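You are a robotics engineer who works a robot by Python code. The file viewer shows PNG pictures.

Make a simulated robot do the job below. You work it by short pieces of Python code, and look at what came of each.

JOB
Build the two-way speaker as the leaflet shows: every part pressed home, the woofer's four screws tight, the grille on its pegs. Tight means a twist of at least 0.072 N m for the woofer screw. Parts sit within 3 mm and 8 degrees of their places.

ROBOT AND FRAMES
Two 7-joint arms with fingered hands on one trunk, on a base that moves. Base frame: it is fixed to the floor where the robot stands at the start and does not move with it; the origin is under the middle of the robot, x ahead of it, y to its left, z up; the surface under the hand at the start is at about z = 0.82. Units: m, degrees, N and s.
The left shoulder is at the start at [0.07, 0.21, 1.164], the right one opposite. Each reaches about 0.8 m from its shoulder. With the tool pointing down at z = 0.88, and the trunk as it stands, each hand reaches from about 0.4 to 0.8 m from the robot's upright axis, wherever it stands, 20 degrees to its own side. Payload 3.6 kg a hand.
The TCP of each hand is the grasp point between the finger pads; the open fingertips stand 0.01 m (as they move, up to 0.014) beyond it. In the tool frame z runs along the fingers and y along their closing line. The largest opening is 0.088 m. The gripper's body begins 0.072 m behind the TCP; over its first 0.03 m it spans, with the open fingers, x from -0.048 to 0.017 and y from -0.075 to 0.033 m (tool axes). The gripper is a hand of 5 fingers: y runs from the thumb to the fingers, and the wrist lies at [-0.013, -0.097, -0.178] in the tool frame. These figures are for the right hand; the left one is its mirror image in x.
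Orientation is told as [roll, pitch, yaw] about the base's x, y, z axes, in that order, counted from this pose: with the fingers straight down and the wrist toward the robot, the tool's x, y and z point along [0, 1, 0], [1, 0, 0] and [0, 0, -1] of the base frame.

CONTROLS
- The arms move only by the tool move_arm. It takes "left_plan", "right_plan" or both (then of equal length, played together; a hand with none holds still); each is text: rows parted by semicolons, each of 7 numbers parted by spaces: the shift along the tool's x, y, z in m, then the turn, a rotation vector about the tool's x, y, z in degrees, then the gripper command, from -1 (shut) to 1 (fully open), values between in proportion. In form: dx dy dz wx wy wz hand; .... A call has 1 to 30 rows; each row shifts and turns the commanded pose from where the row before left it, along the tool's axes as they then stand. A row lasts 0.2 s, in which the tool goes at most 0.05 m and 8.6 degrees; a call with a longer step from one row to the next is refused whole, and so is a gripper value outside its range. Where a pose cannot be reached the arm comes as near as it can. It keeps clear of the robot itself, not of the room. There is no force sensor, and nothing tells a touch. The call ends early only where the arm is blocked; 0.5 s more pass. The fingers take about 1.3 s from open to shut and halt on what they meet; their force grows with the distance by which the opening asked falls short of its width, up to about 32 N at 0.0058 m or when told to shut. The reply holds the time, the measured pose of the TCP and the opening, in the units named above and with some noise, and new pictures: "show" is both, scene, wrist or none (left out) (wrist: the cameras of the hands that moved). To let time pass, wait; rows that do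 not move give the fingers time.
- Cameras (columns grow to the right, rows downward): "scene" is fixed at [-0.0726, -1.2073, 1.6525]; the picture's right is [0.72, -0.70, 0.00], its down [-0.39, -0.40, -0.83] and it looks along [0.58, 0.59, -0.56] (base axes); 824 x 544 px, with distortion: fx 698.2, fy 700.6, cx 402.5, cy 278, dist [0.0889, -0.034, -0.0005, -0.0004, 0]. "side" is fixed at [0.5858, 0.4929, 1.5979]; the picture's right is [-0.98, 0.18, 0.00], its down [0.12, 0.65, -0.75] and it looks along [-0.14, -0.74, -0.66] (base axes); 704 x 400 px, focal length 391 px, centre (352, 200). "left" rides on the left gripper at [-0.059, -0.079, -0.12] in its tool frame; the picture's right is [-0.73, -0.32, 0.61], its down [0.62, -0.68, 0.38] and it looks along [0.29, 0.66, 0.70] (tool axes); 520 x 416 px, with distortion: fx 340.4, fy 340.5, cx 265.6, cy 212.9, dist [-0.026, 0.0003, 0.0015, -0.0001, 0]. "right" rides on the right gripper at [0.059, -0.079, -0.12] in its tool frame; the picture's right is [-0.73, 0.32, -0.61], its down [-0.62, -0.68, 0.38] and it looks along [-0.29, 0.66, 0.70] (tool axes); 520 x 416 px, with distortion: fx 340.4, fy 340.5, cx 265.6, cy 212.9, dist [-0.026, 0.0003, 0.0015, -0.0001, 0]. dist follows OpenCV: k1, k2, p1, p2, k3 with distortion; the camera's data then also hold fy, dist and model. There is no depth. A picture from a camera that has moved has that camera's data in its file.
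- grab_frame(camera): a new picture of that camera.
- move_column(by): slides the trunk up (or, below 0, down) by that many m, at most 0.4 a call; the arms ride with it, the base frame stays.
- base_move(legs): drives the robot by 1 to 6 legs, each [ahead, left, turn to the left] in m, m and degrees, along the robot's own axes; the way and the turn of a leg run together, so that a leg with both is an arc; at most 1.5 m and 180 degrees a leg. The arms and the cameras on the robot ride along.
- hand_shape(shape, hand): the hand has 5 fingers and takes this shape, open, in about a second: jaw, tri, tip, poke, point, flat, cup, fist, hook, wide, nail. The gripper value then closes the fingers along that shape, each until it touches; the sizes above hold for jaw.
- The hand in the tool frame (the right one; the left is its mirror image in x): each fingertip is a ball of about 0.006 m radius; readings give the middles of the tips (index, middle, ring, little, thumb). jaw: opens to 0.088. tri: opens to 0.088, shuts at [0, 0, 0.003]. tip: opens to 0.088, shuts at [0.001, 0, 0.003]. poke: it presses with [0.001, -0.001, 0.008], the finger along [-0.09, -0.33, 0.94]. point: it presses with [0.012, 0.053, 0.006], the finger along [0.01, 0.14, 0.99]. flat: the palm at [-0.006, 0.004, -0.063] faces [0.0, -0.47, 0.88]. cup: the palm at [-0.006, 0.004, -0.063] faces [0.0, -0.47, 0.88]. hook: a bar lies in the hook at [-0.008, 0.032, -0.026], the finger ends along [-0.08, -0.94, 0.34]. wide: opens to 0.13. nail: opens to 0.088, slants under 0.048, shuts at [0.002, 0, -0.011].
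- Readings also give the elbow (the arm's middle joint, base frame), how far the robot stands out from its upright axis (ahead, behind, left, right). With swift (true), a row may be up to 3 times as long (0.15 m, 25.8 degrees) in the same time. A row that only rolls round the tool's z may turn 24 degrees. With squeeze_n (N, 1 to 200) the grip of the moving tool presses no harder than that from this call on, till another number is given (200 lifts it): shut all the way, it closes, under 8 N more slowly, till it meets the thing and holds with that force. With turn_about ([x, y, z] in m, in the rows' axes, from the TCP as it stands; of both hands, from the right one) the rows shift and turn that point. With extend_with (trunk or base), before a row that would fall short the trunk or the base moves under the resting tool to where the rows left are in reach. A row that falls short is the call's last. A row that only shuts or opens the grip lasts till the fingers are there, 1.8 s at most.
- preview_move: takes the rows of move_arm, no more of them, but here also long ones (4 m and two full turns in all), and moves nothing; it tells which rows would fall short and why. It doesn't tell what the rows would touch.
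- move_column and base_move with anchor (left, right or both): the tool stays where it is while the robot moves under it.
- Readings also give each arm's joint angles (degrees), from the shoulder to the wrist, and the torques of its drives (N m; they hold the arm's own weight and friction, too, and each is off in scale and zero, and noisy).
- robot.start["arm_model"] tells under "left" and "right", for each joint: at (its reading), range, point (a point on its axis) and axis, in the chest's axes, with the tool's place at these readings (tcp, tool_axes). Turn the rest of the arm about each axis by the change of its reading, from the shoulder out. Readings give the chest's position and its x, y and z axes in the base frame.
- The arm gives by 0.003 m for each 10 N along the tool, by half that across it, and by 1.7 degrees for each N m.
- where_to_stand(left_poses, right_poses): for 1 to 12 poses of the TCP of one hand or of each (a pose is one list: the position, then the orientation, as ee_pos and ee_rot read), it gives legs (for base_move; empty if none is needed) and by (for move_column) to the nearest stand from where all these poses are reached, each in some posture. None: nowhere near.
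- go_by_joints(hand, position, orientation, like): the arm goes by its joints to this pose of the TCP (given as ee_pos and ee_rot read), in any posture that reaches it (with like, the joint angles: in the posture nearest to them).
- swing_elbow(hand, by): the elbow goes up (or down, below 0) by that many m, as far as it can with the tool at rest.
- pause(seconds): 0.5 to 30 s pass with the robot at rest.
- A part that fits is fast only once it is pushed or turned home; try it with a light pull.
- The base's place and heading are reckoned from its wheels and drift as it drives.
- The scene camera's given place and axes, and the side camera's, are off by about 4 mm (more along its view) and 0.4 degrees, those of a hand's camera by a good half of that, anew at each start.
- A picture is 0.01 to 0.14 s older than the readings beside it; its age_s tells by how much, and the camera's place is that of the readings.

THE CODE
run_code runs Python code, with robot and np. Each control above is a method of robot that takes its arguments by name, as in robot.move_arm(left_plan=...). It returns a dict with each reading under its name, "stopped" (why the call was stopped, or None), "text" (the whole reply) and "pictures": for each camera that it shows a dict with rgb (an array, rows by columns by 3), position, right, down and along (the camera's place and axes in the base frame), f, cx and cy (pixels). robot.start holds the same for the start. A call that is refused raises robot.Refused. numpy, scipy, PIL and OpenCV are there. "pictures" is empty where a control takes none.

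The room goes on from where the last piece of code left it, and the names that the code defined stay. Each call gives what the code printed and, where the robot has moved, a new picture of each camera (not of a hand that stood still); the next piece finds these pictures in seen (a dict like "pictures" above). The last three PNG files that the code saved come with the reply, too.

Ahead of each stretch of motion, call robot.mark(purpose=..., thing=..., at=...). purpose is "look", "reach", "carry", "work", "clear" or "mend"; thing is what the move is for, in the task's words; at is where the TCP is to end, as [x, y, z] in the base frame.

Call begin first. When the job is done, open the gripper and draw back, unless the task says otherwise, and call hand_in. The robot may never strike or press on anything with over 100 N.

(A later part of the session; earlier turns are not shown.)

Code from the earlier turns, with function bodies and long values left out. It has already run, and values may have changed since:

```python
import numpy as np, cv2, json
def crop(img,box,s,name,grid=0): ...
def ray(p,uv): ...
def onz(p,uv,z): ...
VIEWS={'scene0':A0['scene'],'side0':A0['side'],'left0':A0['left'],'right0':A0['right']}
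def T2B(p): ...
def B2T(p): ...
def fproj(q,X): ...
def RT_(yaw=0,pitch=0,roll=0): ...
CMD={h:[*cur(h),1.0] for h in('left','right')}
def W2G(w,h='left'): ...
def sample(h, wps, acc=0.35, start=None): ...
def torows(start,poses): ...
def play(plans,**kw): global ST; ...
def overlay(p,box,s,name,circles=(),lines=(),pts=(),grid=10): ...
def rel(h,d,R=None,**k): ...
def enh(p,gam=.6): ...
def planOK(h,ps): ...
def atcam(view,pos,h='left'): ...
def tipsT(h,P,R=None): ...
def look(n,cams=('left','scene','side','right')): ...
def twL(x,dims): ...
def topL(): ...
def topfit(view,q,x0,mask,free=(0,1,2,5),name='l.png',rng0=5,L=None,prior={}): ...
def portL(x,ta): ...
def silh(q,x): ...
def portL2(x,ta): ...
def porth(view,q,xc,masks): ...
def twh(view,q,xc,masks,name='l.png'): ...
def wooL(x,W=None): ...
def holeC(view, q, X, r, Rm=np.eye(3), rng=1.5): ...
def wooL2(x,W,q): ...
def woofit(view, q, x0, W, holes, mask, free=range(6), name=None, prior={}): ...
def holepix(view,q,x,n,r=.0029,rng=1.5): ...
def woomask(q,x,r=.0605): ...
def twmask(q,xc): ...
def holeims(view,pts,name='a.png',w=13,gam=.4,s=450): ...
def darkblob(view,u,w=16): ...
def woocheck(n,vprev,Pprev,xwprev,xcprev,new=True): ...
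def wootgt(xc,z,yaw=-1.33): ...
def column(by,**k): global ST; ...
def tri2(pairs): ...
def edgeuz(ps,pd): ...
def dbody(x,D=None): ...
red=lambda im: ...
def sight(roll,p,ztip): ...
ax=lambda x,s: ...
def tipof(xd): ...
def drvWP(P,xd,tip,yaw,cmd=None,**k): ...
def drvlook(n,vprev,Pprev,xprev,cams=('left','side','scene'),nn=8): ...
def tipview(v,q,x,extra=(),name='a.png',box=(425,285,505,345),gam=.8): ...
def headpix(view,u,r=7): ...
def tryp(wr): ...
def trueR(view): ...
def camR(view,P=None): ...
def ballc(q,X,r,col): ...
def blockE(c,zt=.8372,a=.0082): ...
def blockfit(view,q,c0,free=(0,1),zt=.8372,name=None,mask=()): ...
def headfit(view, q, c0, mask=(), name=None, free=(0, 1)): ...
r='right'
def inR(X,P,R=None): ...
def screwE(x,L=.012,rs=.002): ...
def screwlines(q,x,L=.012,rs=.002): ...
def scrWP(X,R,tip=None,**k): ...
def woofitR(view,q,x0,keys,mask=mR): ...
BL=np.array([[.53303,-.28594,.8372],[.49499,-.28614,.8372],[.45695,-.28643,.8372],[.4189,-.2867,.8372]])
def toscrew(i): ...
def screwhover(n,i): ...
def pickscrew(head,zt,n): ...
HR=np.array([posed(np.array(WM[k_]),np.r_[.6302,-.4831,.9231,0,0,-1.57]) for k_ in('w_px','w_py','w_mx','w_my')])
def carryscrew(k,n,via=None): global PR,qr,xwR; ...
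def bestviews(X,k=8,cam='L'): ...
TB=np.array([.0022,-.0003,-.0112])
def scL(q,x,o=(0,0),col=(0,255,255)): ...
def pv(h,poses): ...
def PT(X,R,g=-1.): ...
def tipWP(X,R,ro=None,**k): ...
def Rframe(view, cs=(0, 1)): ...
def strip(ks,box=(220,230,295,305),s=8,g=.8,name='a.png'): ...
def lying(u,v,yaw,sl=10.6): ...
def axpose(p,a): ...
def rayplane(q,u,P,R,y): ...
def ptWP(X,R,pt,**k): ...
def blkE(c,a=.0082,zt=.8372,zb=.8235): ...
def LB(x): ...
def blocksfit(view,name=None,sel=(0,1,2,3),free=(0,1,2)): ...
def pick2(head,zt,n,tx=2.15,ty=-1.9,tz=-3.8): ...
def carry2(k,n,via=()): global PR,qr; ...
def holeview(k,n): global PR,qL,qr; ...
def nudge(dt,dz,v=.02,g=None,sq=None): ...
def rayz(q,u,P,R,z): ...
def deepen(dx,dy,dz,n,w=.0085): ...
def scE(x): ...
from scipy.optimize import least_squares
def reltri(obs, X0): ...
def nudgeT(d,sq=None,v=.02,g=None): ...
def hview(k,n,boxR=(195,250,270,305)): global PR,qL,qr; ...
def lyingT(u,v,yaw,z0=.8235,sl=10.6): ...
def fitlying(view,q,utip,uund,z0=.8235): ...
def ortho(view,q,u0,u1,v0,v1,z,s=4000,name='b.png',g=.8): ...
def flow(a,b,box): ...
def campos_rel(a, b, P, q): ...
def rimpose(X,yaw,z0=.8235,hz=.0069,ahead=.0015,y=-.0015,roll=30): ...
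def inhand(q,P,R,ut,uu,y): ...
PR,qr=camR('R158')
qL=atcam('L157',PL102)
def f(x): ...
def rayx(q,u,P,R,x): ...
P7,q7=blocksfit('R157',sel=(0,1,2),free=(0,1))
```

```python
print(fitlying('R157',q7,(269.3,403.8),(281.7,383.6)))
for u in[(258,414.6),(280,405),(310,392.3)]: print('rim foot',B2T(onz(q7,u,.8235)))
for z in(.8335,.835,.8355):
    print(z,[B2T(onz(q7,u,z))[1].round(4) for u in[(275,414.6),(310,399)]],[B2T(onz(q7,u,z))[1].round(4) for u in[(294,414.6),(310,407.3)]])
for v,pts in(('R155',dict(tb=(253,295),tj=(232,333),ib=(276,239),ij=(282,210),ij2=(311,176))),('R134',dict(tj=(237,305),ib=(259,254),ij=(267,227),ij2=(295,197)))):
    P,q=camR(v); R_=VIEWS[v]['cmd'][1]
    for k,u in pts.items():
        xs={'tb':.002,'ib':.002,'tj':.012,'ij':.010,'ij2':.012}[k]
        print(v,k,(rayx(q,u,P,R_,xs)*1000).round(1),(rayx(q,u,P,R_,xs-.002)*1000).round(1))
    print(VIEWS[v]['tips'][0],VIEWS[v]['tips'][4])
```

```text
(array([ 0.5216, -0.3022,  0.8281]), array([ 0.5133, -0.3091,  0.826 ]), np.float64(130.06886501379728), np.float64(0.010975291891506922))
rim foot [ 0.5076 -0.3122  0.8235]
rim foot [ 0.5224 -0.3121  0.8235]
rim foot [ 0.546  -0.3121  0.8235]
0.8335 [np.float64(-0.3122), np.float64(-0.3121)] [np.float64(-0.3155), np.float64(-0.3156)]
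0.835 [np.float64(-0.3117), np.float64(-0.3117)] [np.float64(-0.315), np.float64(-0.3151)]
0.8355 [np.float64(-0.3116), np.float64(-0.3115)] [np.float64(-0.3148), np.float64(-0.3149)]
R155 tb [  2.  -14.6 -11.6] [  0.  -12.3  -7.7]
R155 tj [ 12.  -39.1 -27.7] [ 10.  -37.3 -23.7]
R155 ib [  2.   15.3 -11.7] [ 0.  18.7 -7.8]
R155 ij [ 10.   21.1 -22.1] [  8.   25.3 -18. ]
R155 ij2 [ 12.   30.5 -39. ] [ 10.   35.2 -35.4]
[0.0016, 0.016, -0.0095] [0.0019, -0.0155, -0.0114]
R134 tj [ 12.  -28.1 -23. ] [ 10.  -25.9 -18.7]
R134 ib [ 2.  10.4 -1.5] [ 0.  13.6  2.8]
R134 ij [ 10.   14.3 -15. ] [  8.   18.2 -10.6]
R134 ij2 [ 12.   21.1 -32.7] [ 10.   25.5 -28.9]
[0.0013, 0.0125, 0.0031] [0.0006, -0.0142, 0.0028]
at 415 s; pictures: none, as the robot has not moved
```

```python
def chain(wps):
    ps=[];cur=CMD[r]
    for p,R_ in wps: ps.append((T2B(np.array(p)-B2T(R_@TB)),R_,cur[2]))
    t=robot.preview_move(right_plan=torows(CMD[r],ps))['text']
    return 'OK' if 'every row is in reach' in t else t.split('\n')[0][27:120]
pre=[([.56,-.46,.97],RT_(35,0,-30)),([.52,-.31,.90],RT_(5,0,0)),([.52,-.304,.83],RT_(3,0,0)),([.52,-.304,.86],RT_(3,0,0))]
print(chain(pre))
for loc in([.49,-.235],[.46,-.375],[.45,-.43],[.46,-.50]):
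    for y,pi_,ro in((-40,0,0),(-55,0,0),(-70,0,0),(-70,0,15),(-70,10,0),(-70,-10,0),(-90,0,0),(-90,0,20),(-110,0,20)):
        print(loc,y,pi_,ro,chain(pre+[(loc+[.86],RT_(y/2,pi_,ro)),(loc+[.832],RT_(y,pi_,ro))]))
```

```text
OK
[0.49, -0.235] -40 0 0 : row 5, 6 (row 5: joint 2, 6 at its end (1 is at the shoulder); short by 0.021 m and 6.0 deg
[0.49, -0.235] -55 0 0 : row 5, 6 (row 5: joint 2, 6 at its end (1 is at the shoulder); short by 0.028 m and 11.0 de
[0.49, -0.235] -70 0 0 : row 5, 6 (row 5: joint 2, 6 at its end (1 is at the shoulder); short by 0.034 m and 17.0 de
[0.49, -0.235] -70 0 15 : row 5, 6 (row 5: joint 2, 6 at its end (1 is at the shoulder); short by 0.021 m and 10.0 de
[0.49, -0.235] -70 10 0 : row 5, 6 (row 5: joint 2, 6 at its end (1 is at the shoulder); short by 0.017 m and 8.0 deg
[0.49, -0.235] -70 -10 0 : row 5, 6 (row 5: joint 2, 6 at its end (1 is at the shoulder); short by 0.043 m and 23.0 de
[0.49, -0.235] -90 0 0 : row 5, 6 (row 5: joint 2, 6 at its end (1 is at the shoulder); short by 0.04 m and 24.0 deg
[0.49, -0.235] -90 0 20 : row 5, 6 (row 5: joint 2, 6 at its end (1 is at the shoulder); short by 0.03 m and 19.0 deg
[0.49, -0.235] -110 0 20 : row 5, 6 (row 5: joint 2, 6 at its end (1 is at the shoulder); short by 0.039 m and 30.0 de
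[0.46, -0.375] -40 0 0 OK
[0.46, -0.375] -55 0 0 OK
[0.46, -0.375] -70 0 0 : row 6 (row 6: joint 2, 6, 7 at its end (1 is at the shoulder); short by 0.014 m and 18.0 de
[0.46, -0.375] -70 0 15 : row 5, 6 (row 5: joint 6, 7 at its end (1 is at the shoulder); short by 0.017 m and 7.0 deg
[0.46, -0.375] -70 10 0 : row 6 (row 6: joint 6, 7 at its end (1 is at the shoulder); short by 0.008 m and 11.0 degre
[0.46, -0.375] -70 -10 0 : row 5, 6 (row 5: joint 2, 6 at its end (1 is at the shoulder); short by 0.028 m and 12.0 de
[0.46, -0.375] -90 0 0 : row 6 (row 6: joint 2, 6, 7 at its end (1 is at the shoulder); short by 0.023 m and 38.0 de
[0.46, -0.375] -90 0 20 : row 5, 6 (row 5: joint 6, 7 at its end (1 is at the shoulder); short by 0.031 m and 18.0 de
[0.46, -0.375] -110 0 20 : row 5, 6 (row 5: joint 6, 7 at its end (1 is at the shoulder); short by 0.037 m and 24.0 de
[0.45, -0.43] -40 0 0 OK
[0.45, -0.43] -55 0 0 : row 6 (row 6: joint 6, 7 at its end (1 is at the shoulder); short by 0.017 m and 17.0 degre
[0.45, -0.43] -70 0 0 : row 6 (row 6: joint 6, 7 at its end (1 is at the shoulder); short by 0.025 m and 32.0 degre
[0.45, -0.43] -70 0 15 : row 5, 6 (row 5: joint 6, 7 at its end (1 is at the shoulder); short by 0.037 m and 11.0 de
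[0.45, -0.43] -70 10 0 : row 6 (row 6: joint 6, 7 at its end (1 is at the shoulder); short by 0.014 m and 18.0 degre
[0.45, -0.43] -70 -10 0 : row 5, 6 (row 5: joint 2, 6, 7 at its end (1 is at the shoulder); short by 0.02 m and 5.0 d
[0.45, -0.43] -90 0 0 : row 5, 6 (row 5: joint 6, 7 at its end (1 is at the shoulder); short by 0.011 m and 4.0 deg
[0.45, -0.43] -90 0 20 : row 5, 6 (row 5: joint 6, 7 at its end (1 is at the shoulder); short by 0.055 m and 20.0 de
[0.45, -0.43] -110 0 20 : row 5, 6 (row 5: joint 6, 7 at its end (1 is at the shoulder); short by 0.063 m and 27.0 de
[0.46, -0.5] -40 0 0 : row 6 (row 6: joint 6, 7 at its end (1 is at the shoulder); short by 0.005 m and 3.0 degree
[0.46, -0.5] -55 0 0 : row 6 (row 6: joint 6, 7 at its end (1 is at the shoulder); short by 0.018 m and 18.0 degre
[0.46, -0.5] -70 0 0 : row 6 (row 6: joint 6, 7 at its end (1 is at the shoulder); short by 0.025 m and 32.0 degre
[0.46, -0.5] -70 0 15 : row 5, 6 (row 5: joint 6, 7 at its end (1 is at the shoulder); short by 0.051 m and 10.0 de
[0.46, -0.5] -70 10 0 : row 6 (row 6: joint 6, 7 at its end (1 is at the shoulder); short by 0.011 m and 14.0 degre
[0.46, -0.5] -70 -10 0 : row 5, 6 (row 5: joint 3, 6, 7 at its end (1 is at the shoulder); short by 0.042 m and 8.0 
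[0.46, -0.5] -90 0 0 : row 5, 6 (row 5: joint 6, 7 at its end (1 is at the shoulder); short by 0.021 m and 5.0 deg
[0.46, -0.5] -90 0 20 : row 5, 6 (row 5: joint 6, 7 at its end (1 is at the shoulder); short by 0.081 m and 21.0 de
[0.46, -0.5] -110 0 20 : row 5, 6 (row 5: joint 6, 7 at its end (1 is at the shoulder); short by 0.092 m and 28.0 de
at 415 s; pictures: scene, side
```

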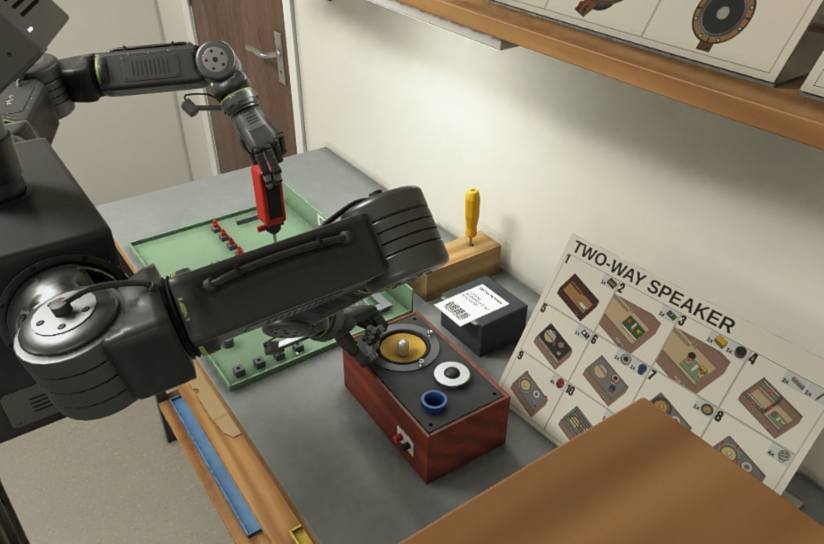

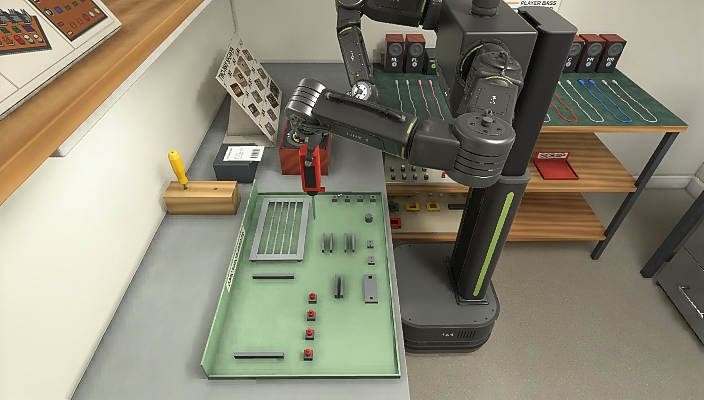

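```python
def pre2(y,pi_,ro): return [([.56,-.46,.97],RT_(50,0,-30)),([.52,-.36,.95],RT_(100,0,-10)),([.52,-.31,.90],RT_(y-20,pi_,ro)),([.526,-.304,.86],RT_(y,pi_,ro)),([.526,-.304,.831],RT_(y,pi_,ro))]
for y in(165,172,180):
    for pi_,ro in((0,0),(0,-10),(0,-20),(0,10),(-5,0),(5,0),(-10,0),(10,0),(5,-10),(-5,-10)):
        print(y,pi_,ro,chain(pre2(y,pi_,ro)))
print(B2T(RT_(180,10,0)@[0,0,-1]),B2T(RT_(180,0,-10)@[0,0,-1]))
print(robot.start['arm_model']['right'])
```

```text
165 0 0 OK
165 0 -10 OK
165 0 -20 OK
165 0 10 : row 4, 5 (row 4: joint 2, 6 at its end (1 is at the shoulder); short by 0.017 m and 9.0 deg
165 -5 0 : row 5 (row 5: joint 2, 3, 6 at its end (1 is at the shoulder); short by 0.03 m and 0.0 degr
165 5 0 OK
165 -10 0 : row 4, 5 (row 4: joint 2, 3, 6 at its end (1 is at the shoulder); short by 0.013 m and 6.0 
165 10 0 OK
165 5 -10 OK
165 -5 -10 OK
172 0 0 : row 5 (row 5: joint 2, 6 at its end (1 is at the shoulder); short by 0.02 m and 0.0 degrees
172 0 -10 OK
172 0 -20 OK
172 0 10 : row 4, 5 (row 4: joint 2, 6 at its end (1 is at the shoulder); short by 0.028 m and 14.0 de
172 -5 0 : row 4, 5 (row 4: joint 2, 3, 6 at its end (1 is at the shoulder); short by 0.012 m and 6.0 
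172 5 0 OK
172 -10 0 : row 4, 5 (row 4: joint 3, 6 at its end (1 is at the shoulder); short by 0.024 m and 12.0 de
172 10 0 OK
172 5 -10 OK
172 -5 -10 OK
180 0 0 : row 4, 5 (row 4: joint 2, 6 at its end (1 is at the shoulder); short by 0.011 m and 5.0 deg
180 0 -10 OK
180 0 -20 OK
180 0 10 : row 4, 5 (row 4: joint 2, 6 at its end (1 is at the shoulder); short by 0.04 m and 19.0 deg
180 -5 0 : row 4, 5 (row 4: joint 2, 3, 6 at its end (1 is at the shoulder); short by 0.025 m and 12.0
180 5 0 OK
180 -10 0 : row 4, 5 (row 4: joint 3, 6 at its end (1 is at the shoulder); short by 0.038 m and 18.0 de
180 10 0 OK
180 5 -10 OK
180 -5 -10 : row 4, 5 (row 4: joint 2, 3, 6 at its end (1 is at the shoulder); short by 0.005 m and 3.0 
[-0.1736  0.      0.9848] [-0.     -0.1736  0.9848]
{'at': [32.32, 111.67, -9.46, 116.9, 103.86, -67.96, 23.27], 'range': [[-66.0, 170.0], [-23.0, 147.0], [-147.0, 147.0], [2.0, 144.0], [-164.0, 164.0], [-81.0, 81.0], [-172.0, 172.0]], 'point': [[0.0674, -0.1406, 0.0005], [0.0674, -0.2086, 0.0006], [0.0492, -0.2941, 0.0294], [0.0333, -0.4953, 0.1083], [0.1245, -0.486, 0.1418], [0.3037, -0.4134, 0.1844], [0.337, -0.4135, 0.1406]], 'axis': [[0.0, -1.0, 0.0015], [-0.8439, -0.0008, -0.5366], [-0.1982, -0.9289, 0.313], [-0.3531, 0.3655, 0.8612], [0.9051, 0.3666, 0.2155], [0.3147, -0.9182, 0.2406], [0.6048, -0.0014, -0.7964]], 'slides': [False, False, False, False, False, False, False], 'tcp': [0.4013, -0.4011, 0.0069], 'tool_axes': [[0.0, 1.0, -0.0018], [1.0, 0.0, 0.0037], [0.0037, -0.0018, -1.0]]}
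at 415 s; pictures: scene, side
```

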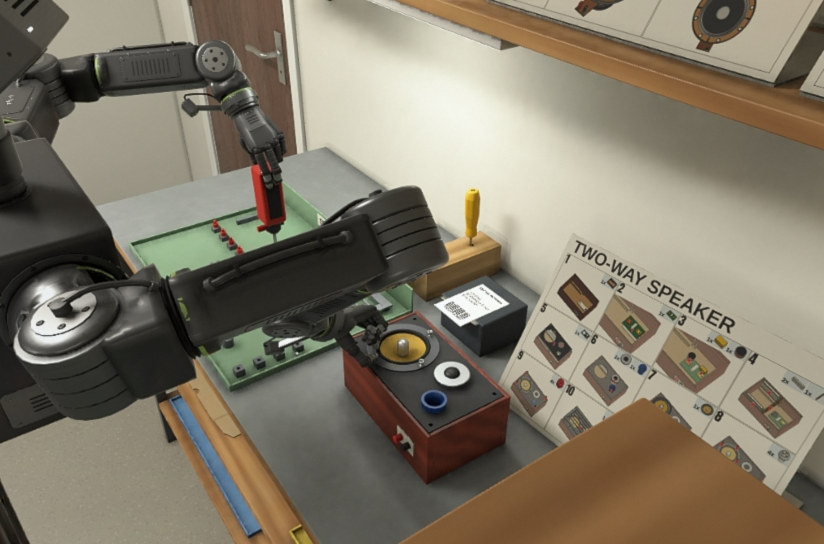

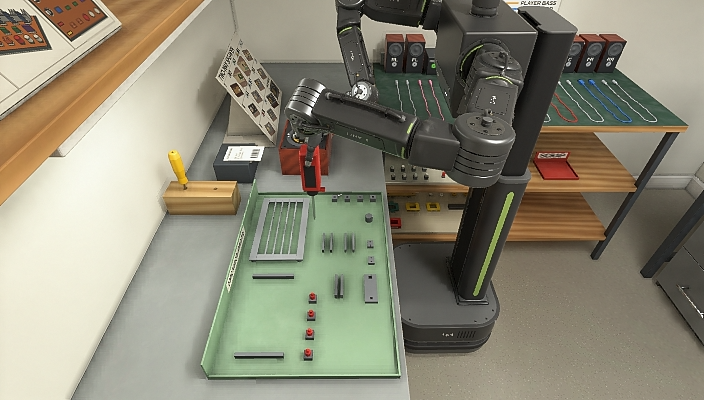

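```python
R2=RT_(180,4,-6); C2=np.array([.5197,-.3042,.8235+.0085])
ps=sample(r,[rel(r,[0,0,.036],v=.1,b=.014),tipWP([.535,-.385,.97],RT_(105,0,-18),b=.05,g=W2G(.02,r)),tipWP(C2+[0,0,.065],RT_(168,4,-8),b=.03),tipWP(C2+[0,0,.02],R2,v=.1)])
print(len(ps),[np.round(B2T(p[0]),3).tolist() for p in ps])
ps3=sample(r,[tipWP(C2,R2),tipWP(C2+[.009,0,0],R2),tipWP(C2+[.009,0,.02],R2)],start=ps[-1])
print(planOK(r,ps+ps3))
if planOK(r,ps+ps3):
    robot.mark(purpose='mend',thing='woofer screw that fell into the tray',at=list(ps[-1][0]))
    play({r:ps}); look(163,('right','left')); PR,qr=camR('R163'); print(tipsT(r,PR)[[0,4]])
    crop(enh(VIEWS['R163'],.8),(180,200,330,340),7,'a.png',10); crop(enh(VIEWS['L163'],.8),(370,120,470,220),9,'b.png',10)
```

```text
24 [[0.584, -0.483, 0.931], [0.584, -0.483, 0.949], [0.582, -0.478, 0.959], [0.579, -0.471, 0.96], [0.574, -0.46, 0.96], [0.57, -0.449, 0.96], [0.565, -0.438, 0.96], [0.56, -0.427, 0.96], [0.556, -0.416, 0.959], [0.552, -0.406, 0.957], [0.548, -0.396, 0.954], [0.545, -0.386, 0.95], [0.541, -0.375, 0.945], [0.538, -0.365, 0.939], [0.536, -0.355, 0.932], [0.533, -0.345, 0.924], [0.531, -0.335, 0.915], [0.529, -0.326, 0.906], [0.527, -0.316, 0.898], [0.525, -0.309, 0.888], [0.523, -0.303, 0.876], [0.523, -0.302, 0.857], [0.522, -0.302, 0.844], [0.522, -0.302, 0.84]]
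True
TEXT: ["right joints allow a turn about the tool's z of: [220.0, -10.0]"]
right t 420.2 T [ 0.5197 -0.3028  0.8407] rpy [  -6.1    3.8 -180. ] err mm [-2.6 -1.   0.9] deg [0.1 0.2 0. ] w 0.0201 chest 1.2344 
   q [82.1, -18.6, -132.3, 45.7, -32.8, 73.0, 44.0] 
   tq [13.49, -0.9, 3.46, -1.56, 0.34, 0.21, 0.07] stopped None
L163 tool by cam pose [ 0.5756 -0.1328  1.0961] minus cmd [ 0.7  1.8 -1.5] [-0.21 -0.29  0.18]
R163 tool by cam pose [ 0.5213 -0.3009  0.8407] minus cmd [-1.   0.9  0.9] [ 0.12  0.23 -0.01]
[[ 0.5043 -0.3052  0.8513]
 [ 0.5352 -0.3047  0.8522]]
at 420 s; pictures: scene, right, side, a.png, b.png
```

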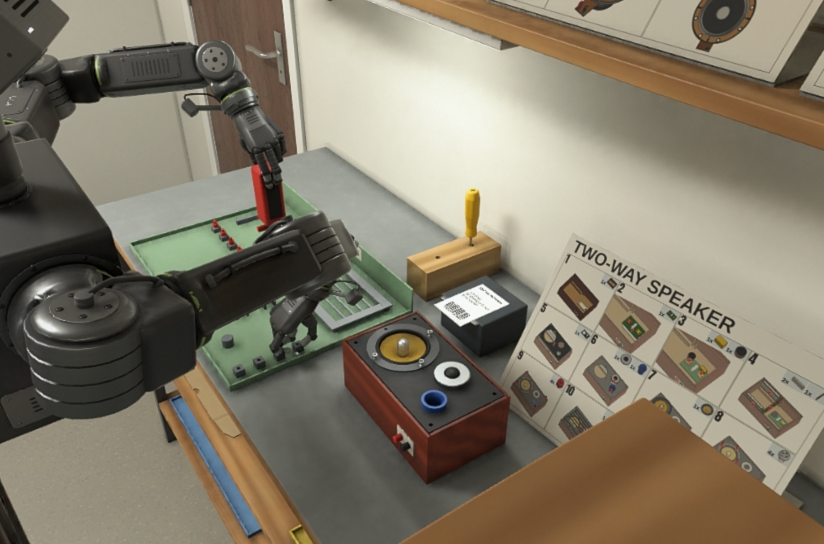

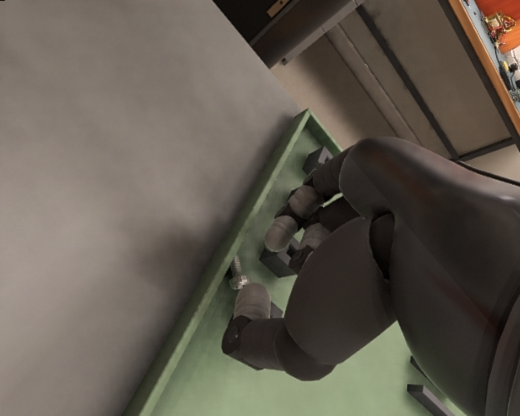

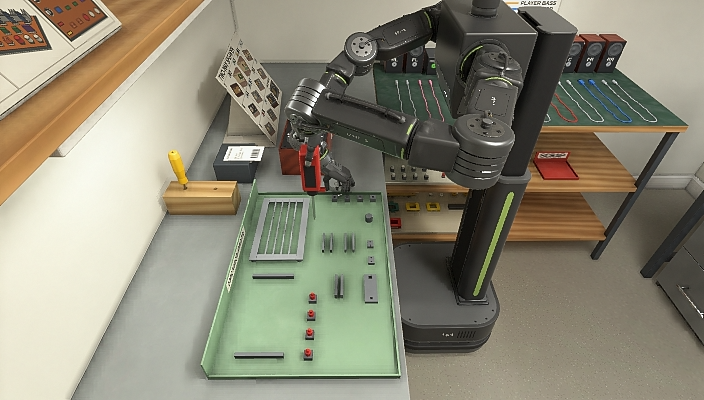

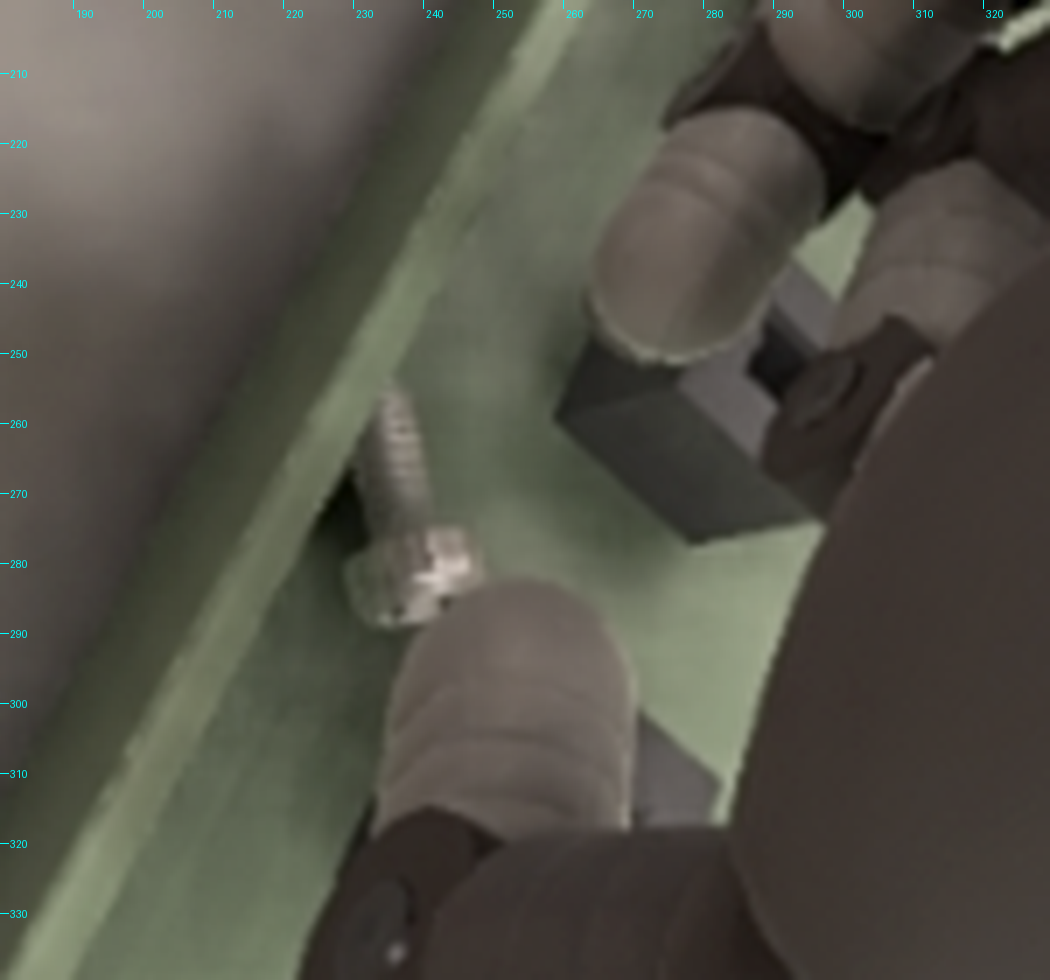

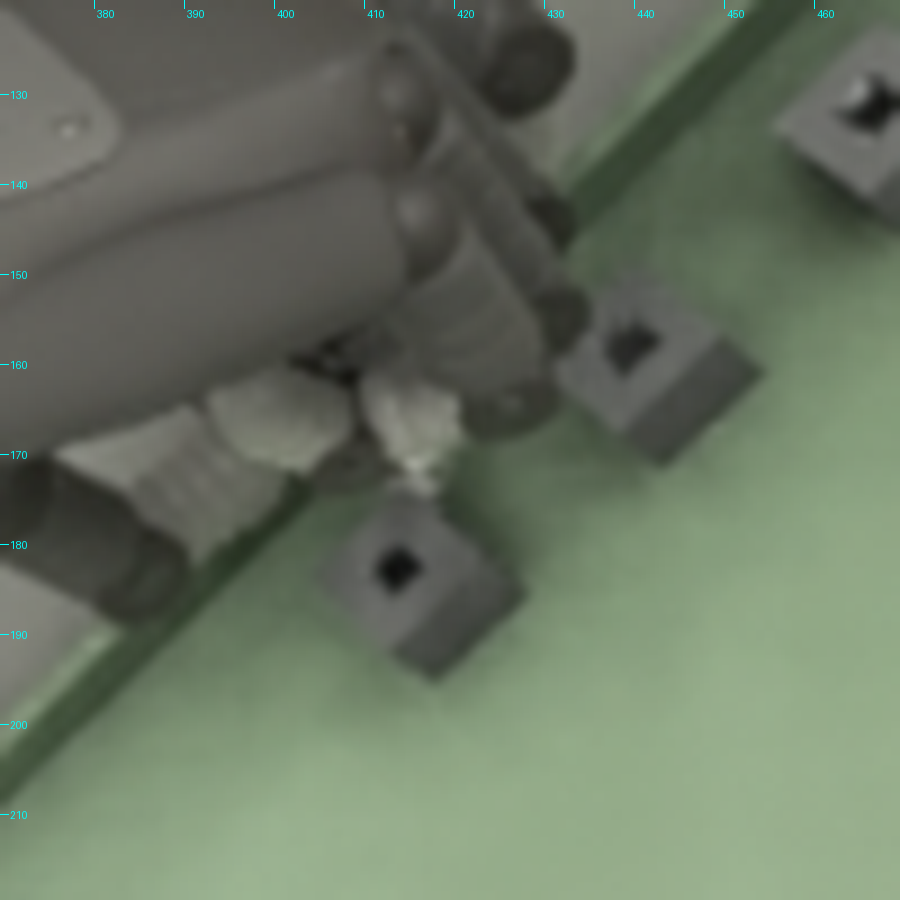

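```python
X2=lyingT(.5218,-.302,128)
def laneE():
    E=[]
    for i in (0,1):
        c=BL[i]; hw=.0082; cs=np.array([[-1,-1],[1,-1],[1,1],[-1,1]])*hw+c[:2]
        for j in range(4):
            E.append([np.r_[cs[j],.8372],np.r_[cs[(j+1)%4],.8372]]); 
        for j in (0,1): E.append([np.r_[cs[j],.8235],np.r_[cs[j+1],.8235]])
        for j in (0,1,2): E.append([np.r_[cs[j],.8235],np.r_[cs[j],.8372]])
    for v_,z_ in((-.3121,.8336),(-.3155,.8336),(-.3155,.8195)): E.append([[.45,v_,z_],[.58,v_,z_]])
    return np.array(E)
def lanefit(view,pts,P0=None,free=(0,1)):
    P,q=camR(view)
    def f(x):
        d=np.zeros(3); d[list(free)]=x/1000
        return np.concatenate([fproj(q,T2B(np.array(X)+d))[0]-u for X,u in pts])
    s=least_squares(f,np.zeros(len(free))); d=np.zeros(3); d[list(free)]=s.x/1000; print('lanefit',s.x.round(2),s.fun.round(2))
    return P-d,atcam(view,P-d,'right')
c=BL[1]
pts=[([c[0]+.0082,c[1]-.0082,.8235],(258.6,259)),([c[0]+.0082,c[1]+.0082,.8235],(278.2,277.6)),([c[0]+.0082,c[1]-.0082,.8372],(276.5,254.3))]
PR,qr=lanefit('R163',pts); print(PR,tipsT(r,PR)[[0,4]],PR+B2T(CMD[r][1]@TB))
overlay(enh(VIEWS['R163'],.8),(200,220,310,320),10,'a.png',lines=scL(qr,X2)+[(fproj(qr,T2B(np.linspace(e[0],e[1],8))),(255,0,0)) for e in laneE()],grid=10)
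```

```text
lanefit [-2.78  1.62] [-0.05  0.11  0.42 -0.19 -0.34  0.08]
[ 0.5233 -0.3035  0.8407] [[ 0.5071 -0.3068  0.8513]
 [ 0.5379 -0.3063  0.8522]] [ 0.5228 -0.3068  0.8516]
at 420 s; pictures: a.png
```

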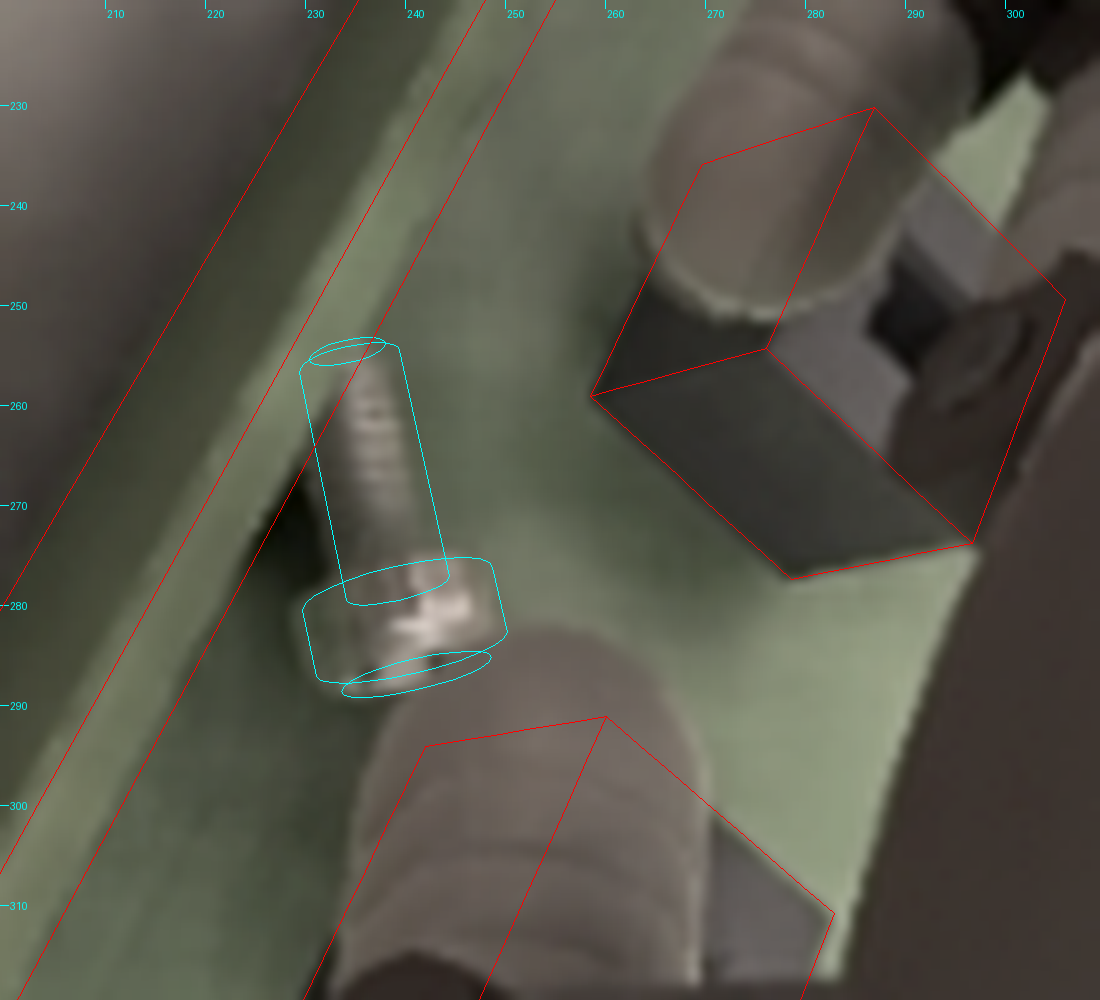

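```python
P0,q0=camR('R163')
def boxE(i):
    c=BL[i]; hw=.0082; cs=np.array([[-1,-1],[1,-1],[1,1],[-1,1]])*hw+c[:2]; E=[]
    for j in range(4): E.append([np.r_[cs[j],.8372],np.r_[cs[(j+1)%4],.8372]])
    for j in (0,1): E.append([np.r_[cs[j],.8235],np.r_[cs[j+1],.8235]])
    for j in (0,1,2): E.append([np.r_[cs[j],.8235],np.r_[cs[j],.8372]])
    return E
EE=boxE(3)+boxE(2)+[[[.385,v_,z_],[.62,v_,z_]] for v_,z_ in((-.3121,.8336),(-.3155,.8336),(-.3155,.8195))]
overlay(enh(VIEWS['R163'],.7),(265,100,350,200),10,'a.png',lines=[(fproj(qr,T2B(np.linspace(e[0],e[1],18))),(255,0,0)) for e in np.array(EE)],grid=10)
overlay(enh(VIEWS['R163'],.7),(115,330,215,416),10,'b.png',lines=[(fproj(qr,T2B(np.linspace(e[0],e[1],18))),(255,0,0)) for e in np.array(EE)],grid=10)
```

```text
at 420 s; pictures: a.png, b.png
```

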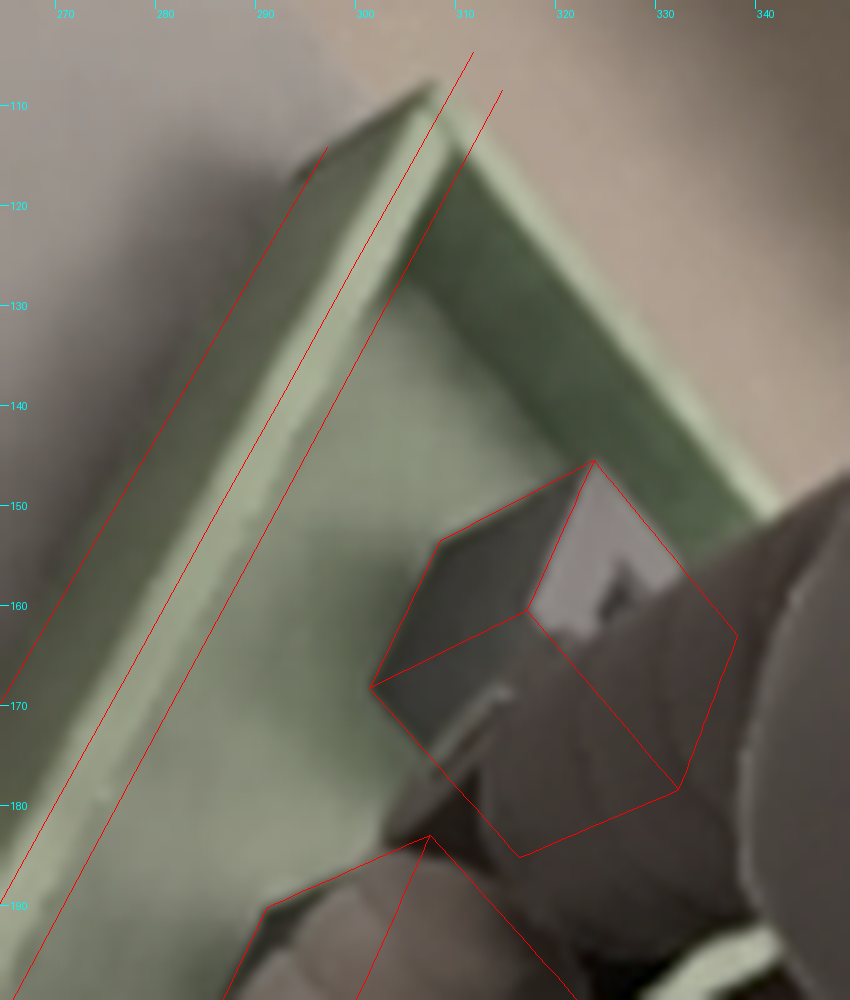

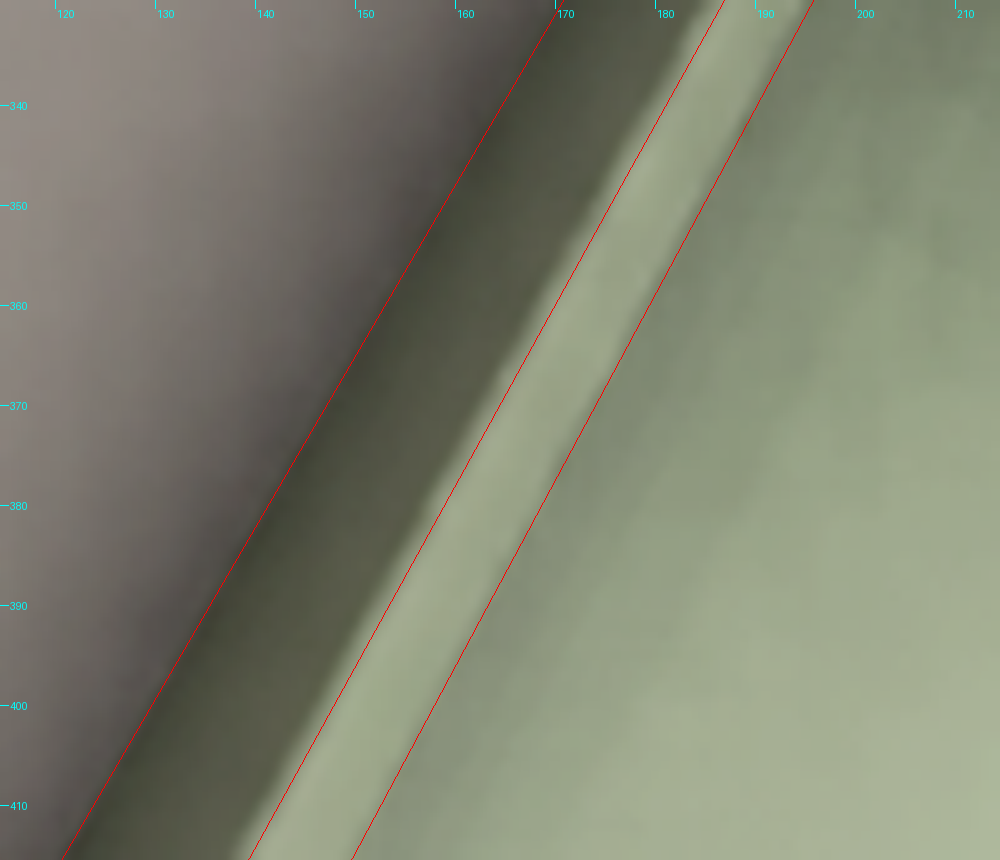

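```python
d=np.array([.5197,-.3037,.8235+.0095])-(PR+B2T(CMD[r][1]@TB)); print(d)
ps=sample(r,[rel(r,d*[1,1,.35],v=.04,b=.002),rel(r,d,v=.03)])
play({r:ps}); look(164,('right',)); P0,q0=camR('R164')
def laneview(view,dP,name='a.png',X=None,box=(215,225,315,315)):
    P0,_=camR(view); P=P0+dP; q=atcam(view,P,'right')
    overlay(enh(VIEWS[view],.7),box,11,name,lines=(scL(q,X) if X is not None else [])+[(fproj(q,T2B(np.linspace(e[0],e[1],8))),(255,0,0)) for e in laneE()],grid=5); return P,q
dP=np.array([.00278,-.00162,0]); PR,qr=laneview('R164',dP,X=X2); print(PR+B2T(CMD[r][1]@TB),tipsT(r,PR)[[0,4]])
```

```text
[-0.0031  0.0031 -0.0186]
TEXT: ["right joints allow a turn about the tool's z of: [220.0, -10.0]"]
right t 421.3 T [ 0.5174 -0.2992  0.823 ] rpy [  -6.1    3.8 -180. ] err mm [-1.8 -0.5  1.8] deg [0.1 0.2 0. ] w 0.0201 chest 1.2349 
   q [76.6, -19.0, -127.8, 41.0, -39.9, 74.8, 44.6] 
   tq [13.28, -1.52, 2.99, -1.1, 0.34, 0.2, 0.01] stopped None
R164 tool by cam pose [ 0.5175 -0.2975  0.8224] minus cmd [-1.7  1.2  1.2] [ 0.25  0.21 -0.04]
[ 0.5198 -0.3033  0.8336] [[ 0.504  -0.3033  0.8333]
 [ 0.5349 -0.3028  0.8342]]
at 421 s; pictures: scene, right, side, a.png
```

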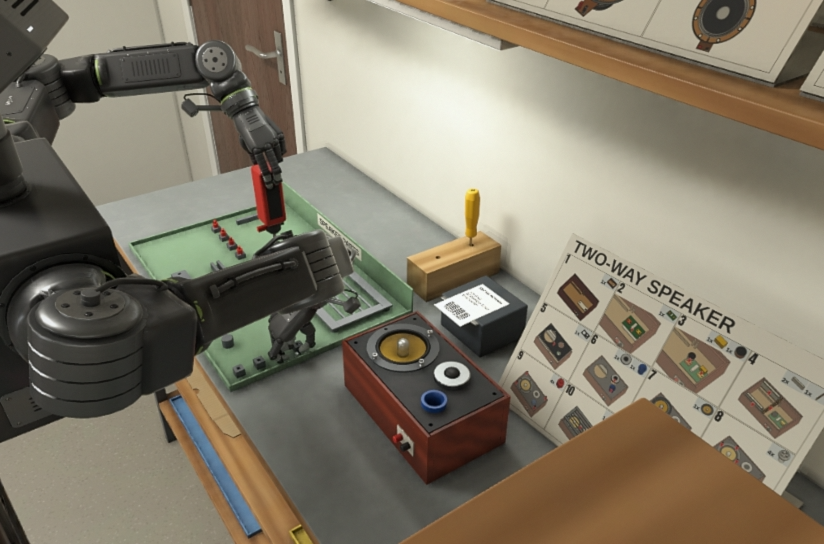

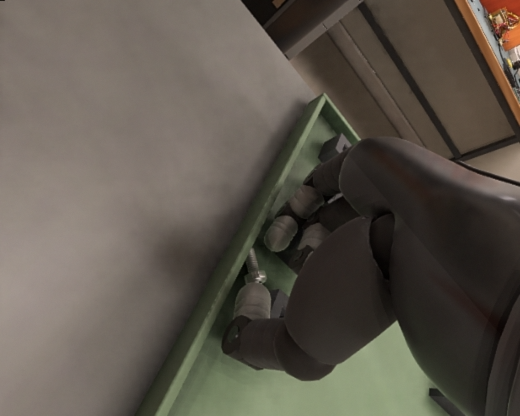

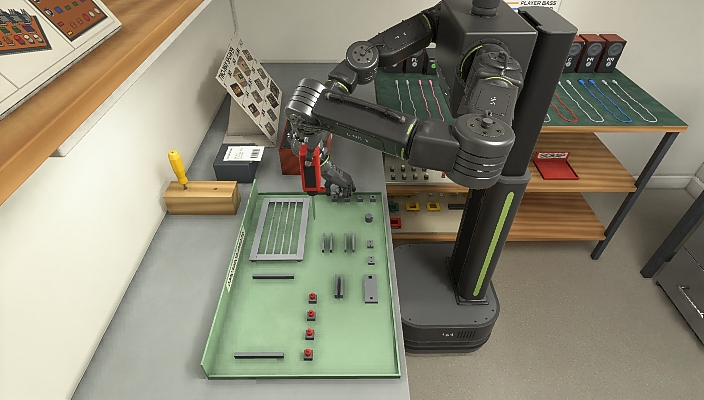

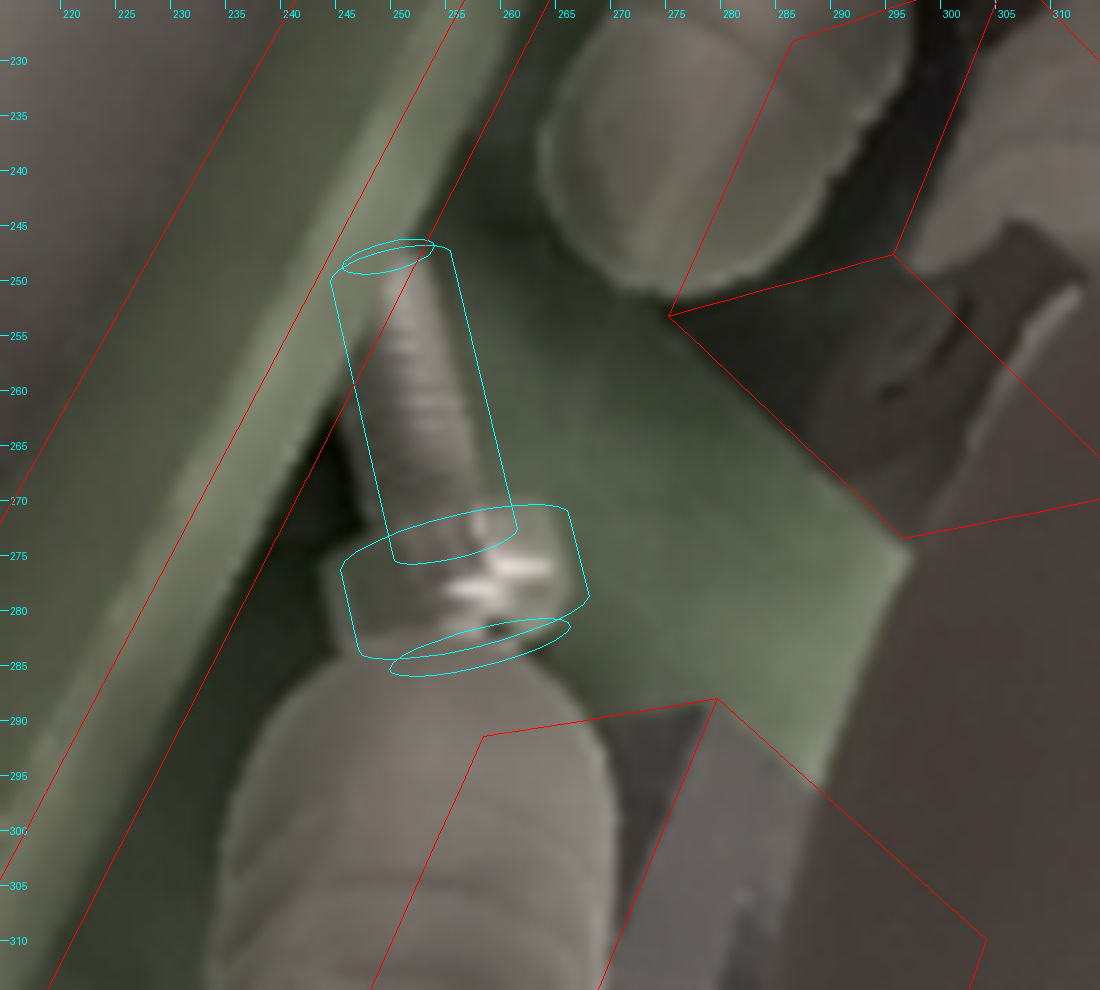

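```python
ps=sample(r,[rel(r,[0,-.0014,-.0022],v=.02,b=.001),rel(r,[.009,-.0014,-.0022],v=.02)])
play({r:ps}); look(165,('right',)); PR,qr=laneview('R165',dP,X=X2); print(PR+B2T(CMD[r][1]@TB),tipsT(r,PR)[[0,4]])
```

```text
TEXT: ["right joints allow a turn about the tool's z of: [220.0, 0.0]"]
right t 422.5 T [ 0.5252 -0.2996  0.8212] rpy [  -6.     3.8 -180. ] err mm [-3.   0.5  2.2] deg [-0.   0.2  0. ] w 0.0207 chest 1.2333 
   q [73.0, -18.5, -120.0, 36.5, -48.9, 79.3, 44.8] 
   tq [12.44, -1.68, 2.35, -1.66, -0.38, -0.09, -0.02] stopped None
R165 tool by cam pose [ 0.5256 -0.299   0.8203] minus cmd [-2.6  1.1  1.3] [ 0.14  0.2  -0.01]
[ 0.5277 -0.3043  0.8317] [[ 0.5106 -0.3043  0.8291]
 [ 0.5448 -0.3046  0.8327]]
at 423 s; pictures: scene, right, side, a.png
```

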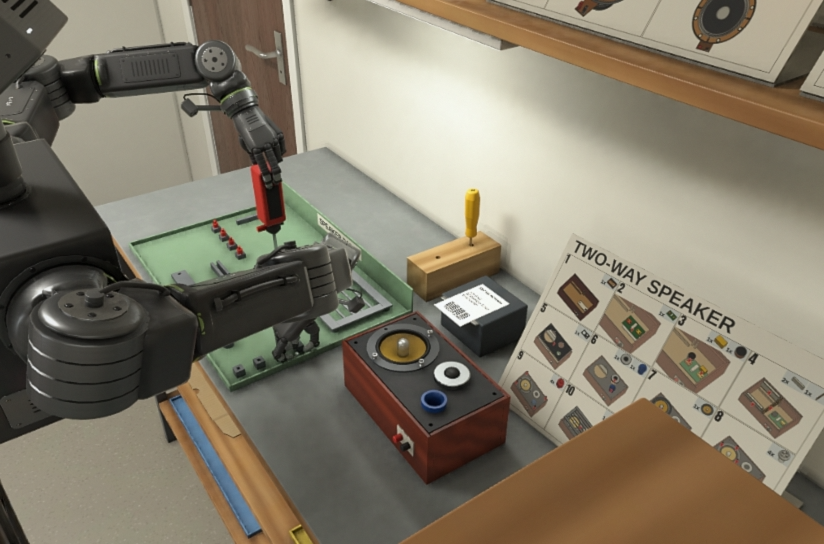

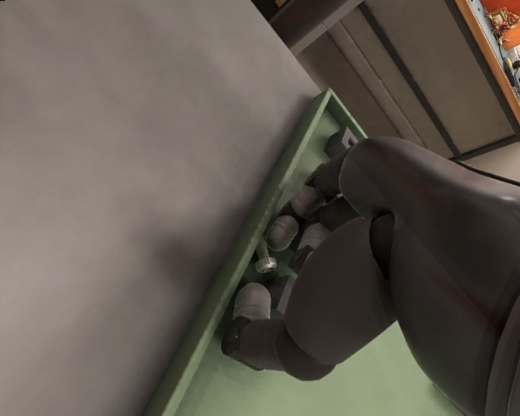

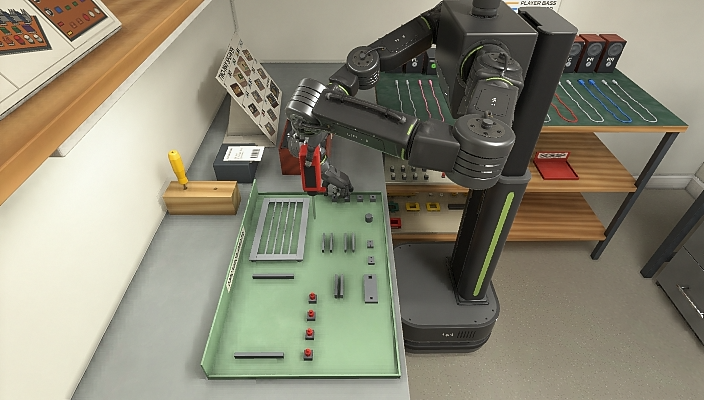

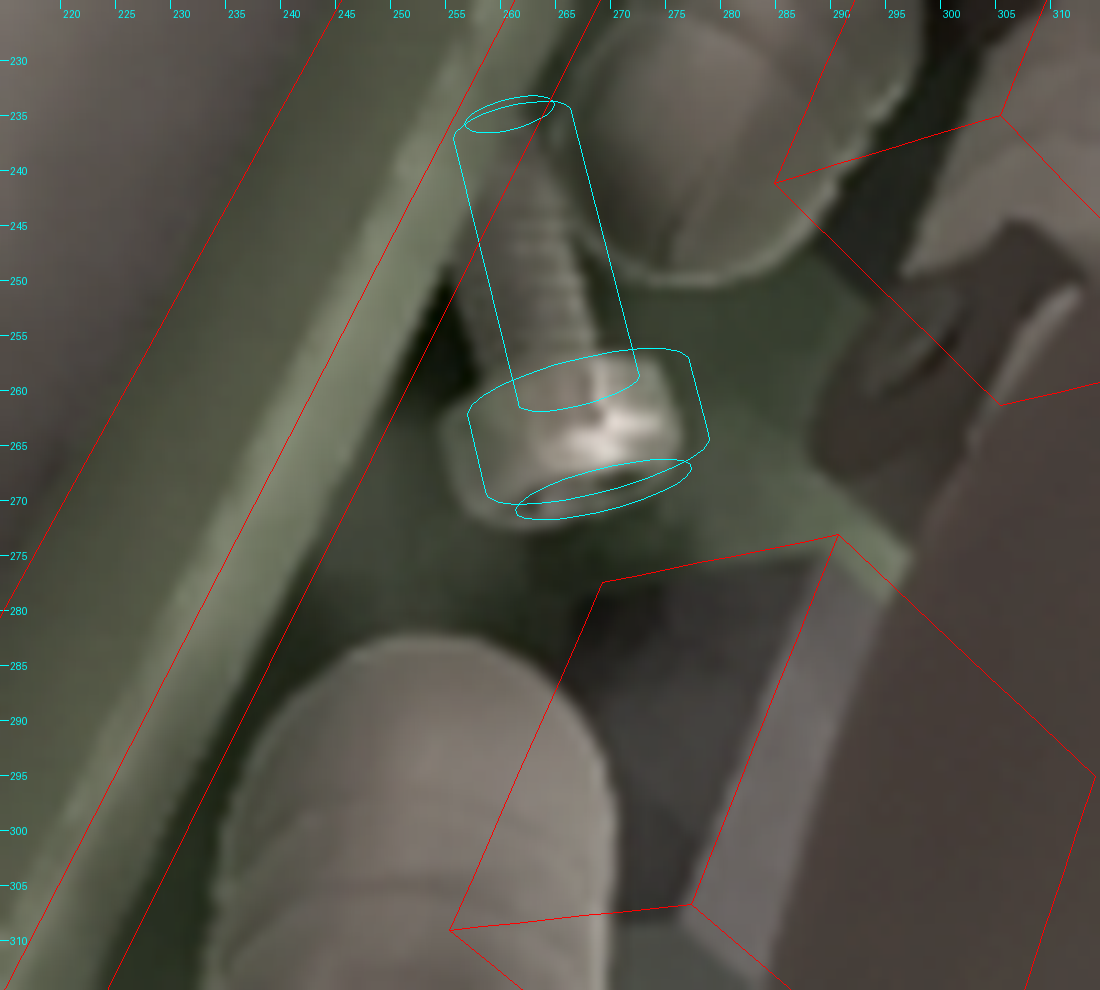

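```python
strip(['R164','R165'],box=(235,205,305,295),s=10,g=.55)
print(VIEWS['R164']['tips'][0],VIEWS['R165']['tips'][0],VIEWS['R164']['tips'][4],VIEWS['R165']['tips'][4])
print(flow('R164','R165',(270,212,296,246)),flow('R164','R165',(240,286,268,312)),flow('R164','R165',(290,185,322,212)))
print('bg',flow('R164','R165',(300,90,350,135)))
c=BL[0]
PR,qr=lanefit('R165',[([c[0]-.0082,c[1]-.0082,.8372],(288.9,274.6)),([c[0]+.0082,c[1]-.0082,.8372],(276.2,307.6))]); print(PR+B2T(CMD[r][1]@TB))
PR,qr=lanefit('R165',[([c[0]-.0082,c[1]-.0082,.8372],(288.9,274.6)),([c[0]+.0082,c[1]-.0082,.8372],(276.2,307.6))],free=(0,1,2)); print(PR+B2T(CMD[r][1]@TB))
```

```text
[0.0021, 0.0154, -0.012] [0.0023, 0.017, -0.0098] [0.0017, -0.0154, -0.0107] [0.0025, -0.0174, -0.0111]
[ 1.5212 -0.3038] [-0.3414  0.9999] [ 1.1475 -0.4604]
bg [ 5.269  -4.7961]
lanefit [-1.91  1.16] [ 0.44 -0.44 -0.36  0.39]
[ 0.5268 -0.3038  0.8317]
lanefit [-3.83  3.45 -3.09] [ 0.21  0.08 -0.2  -0.08]
[ 0.5288 -0.3061  0.8347]
at 423 s; pictures: a.png
```

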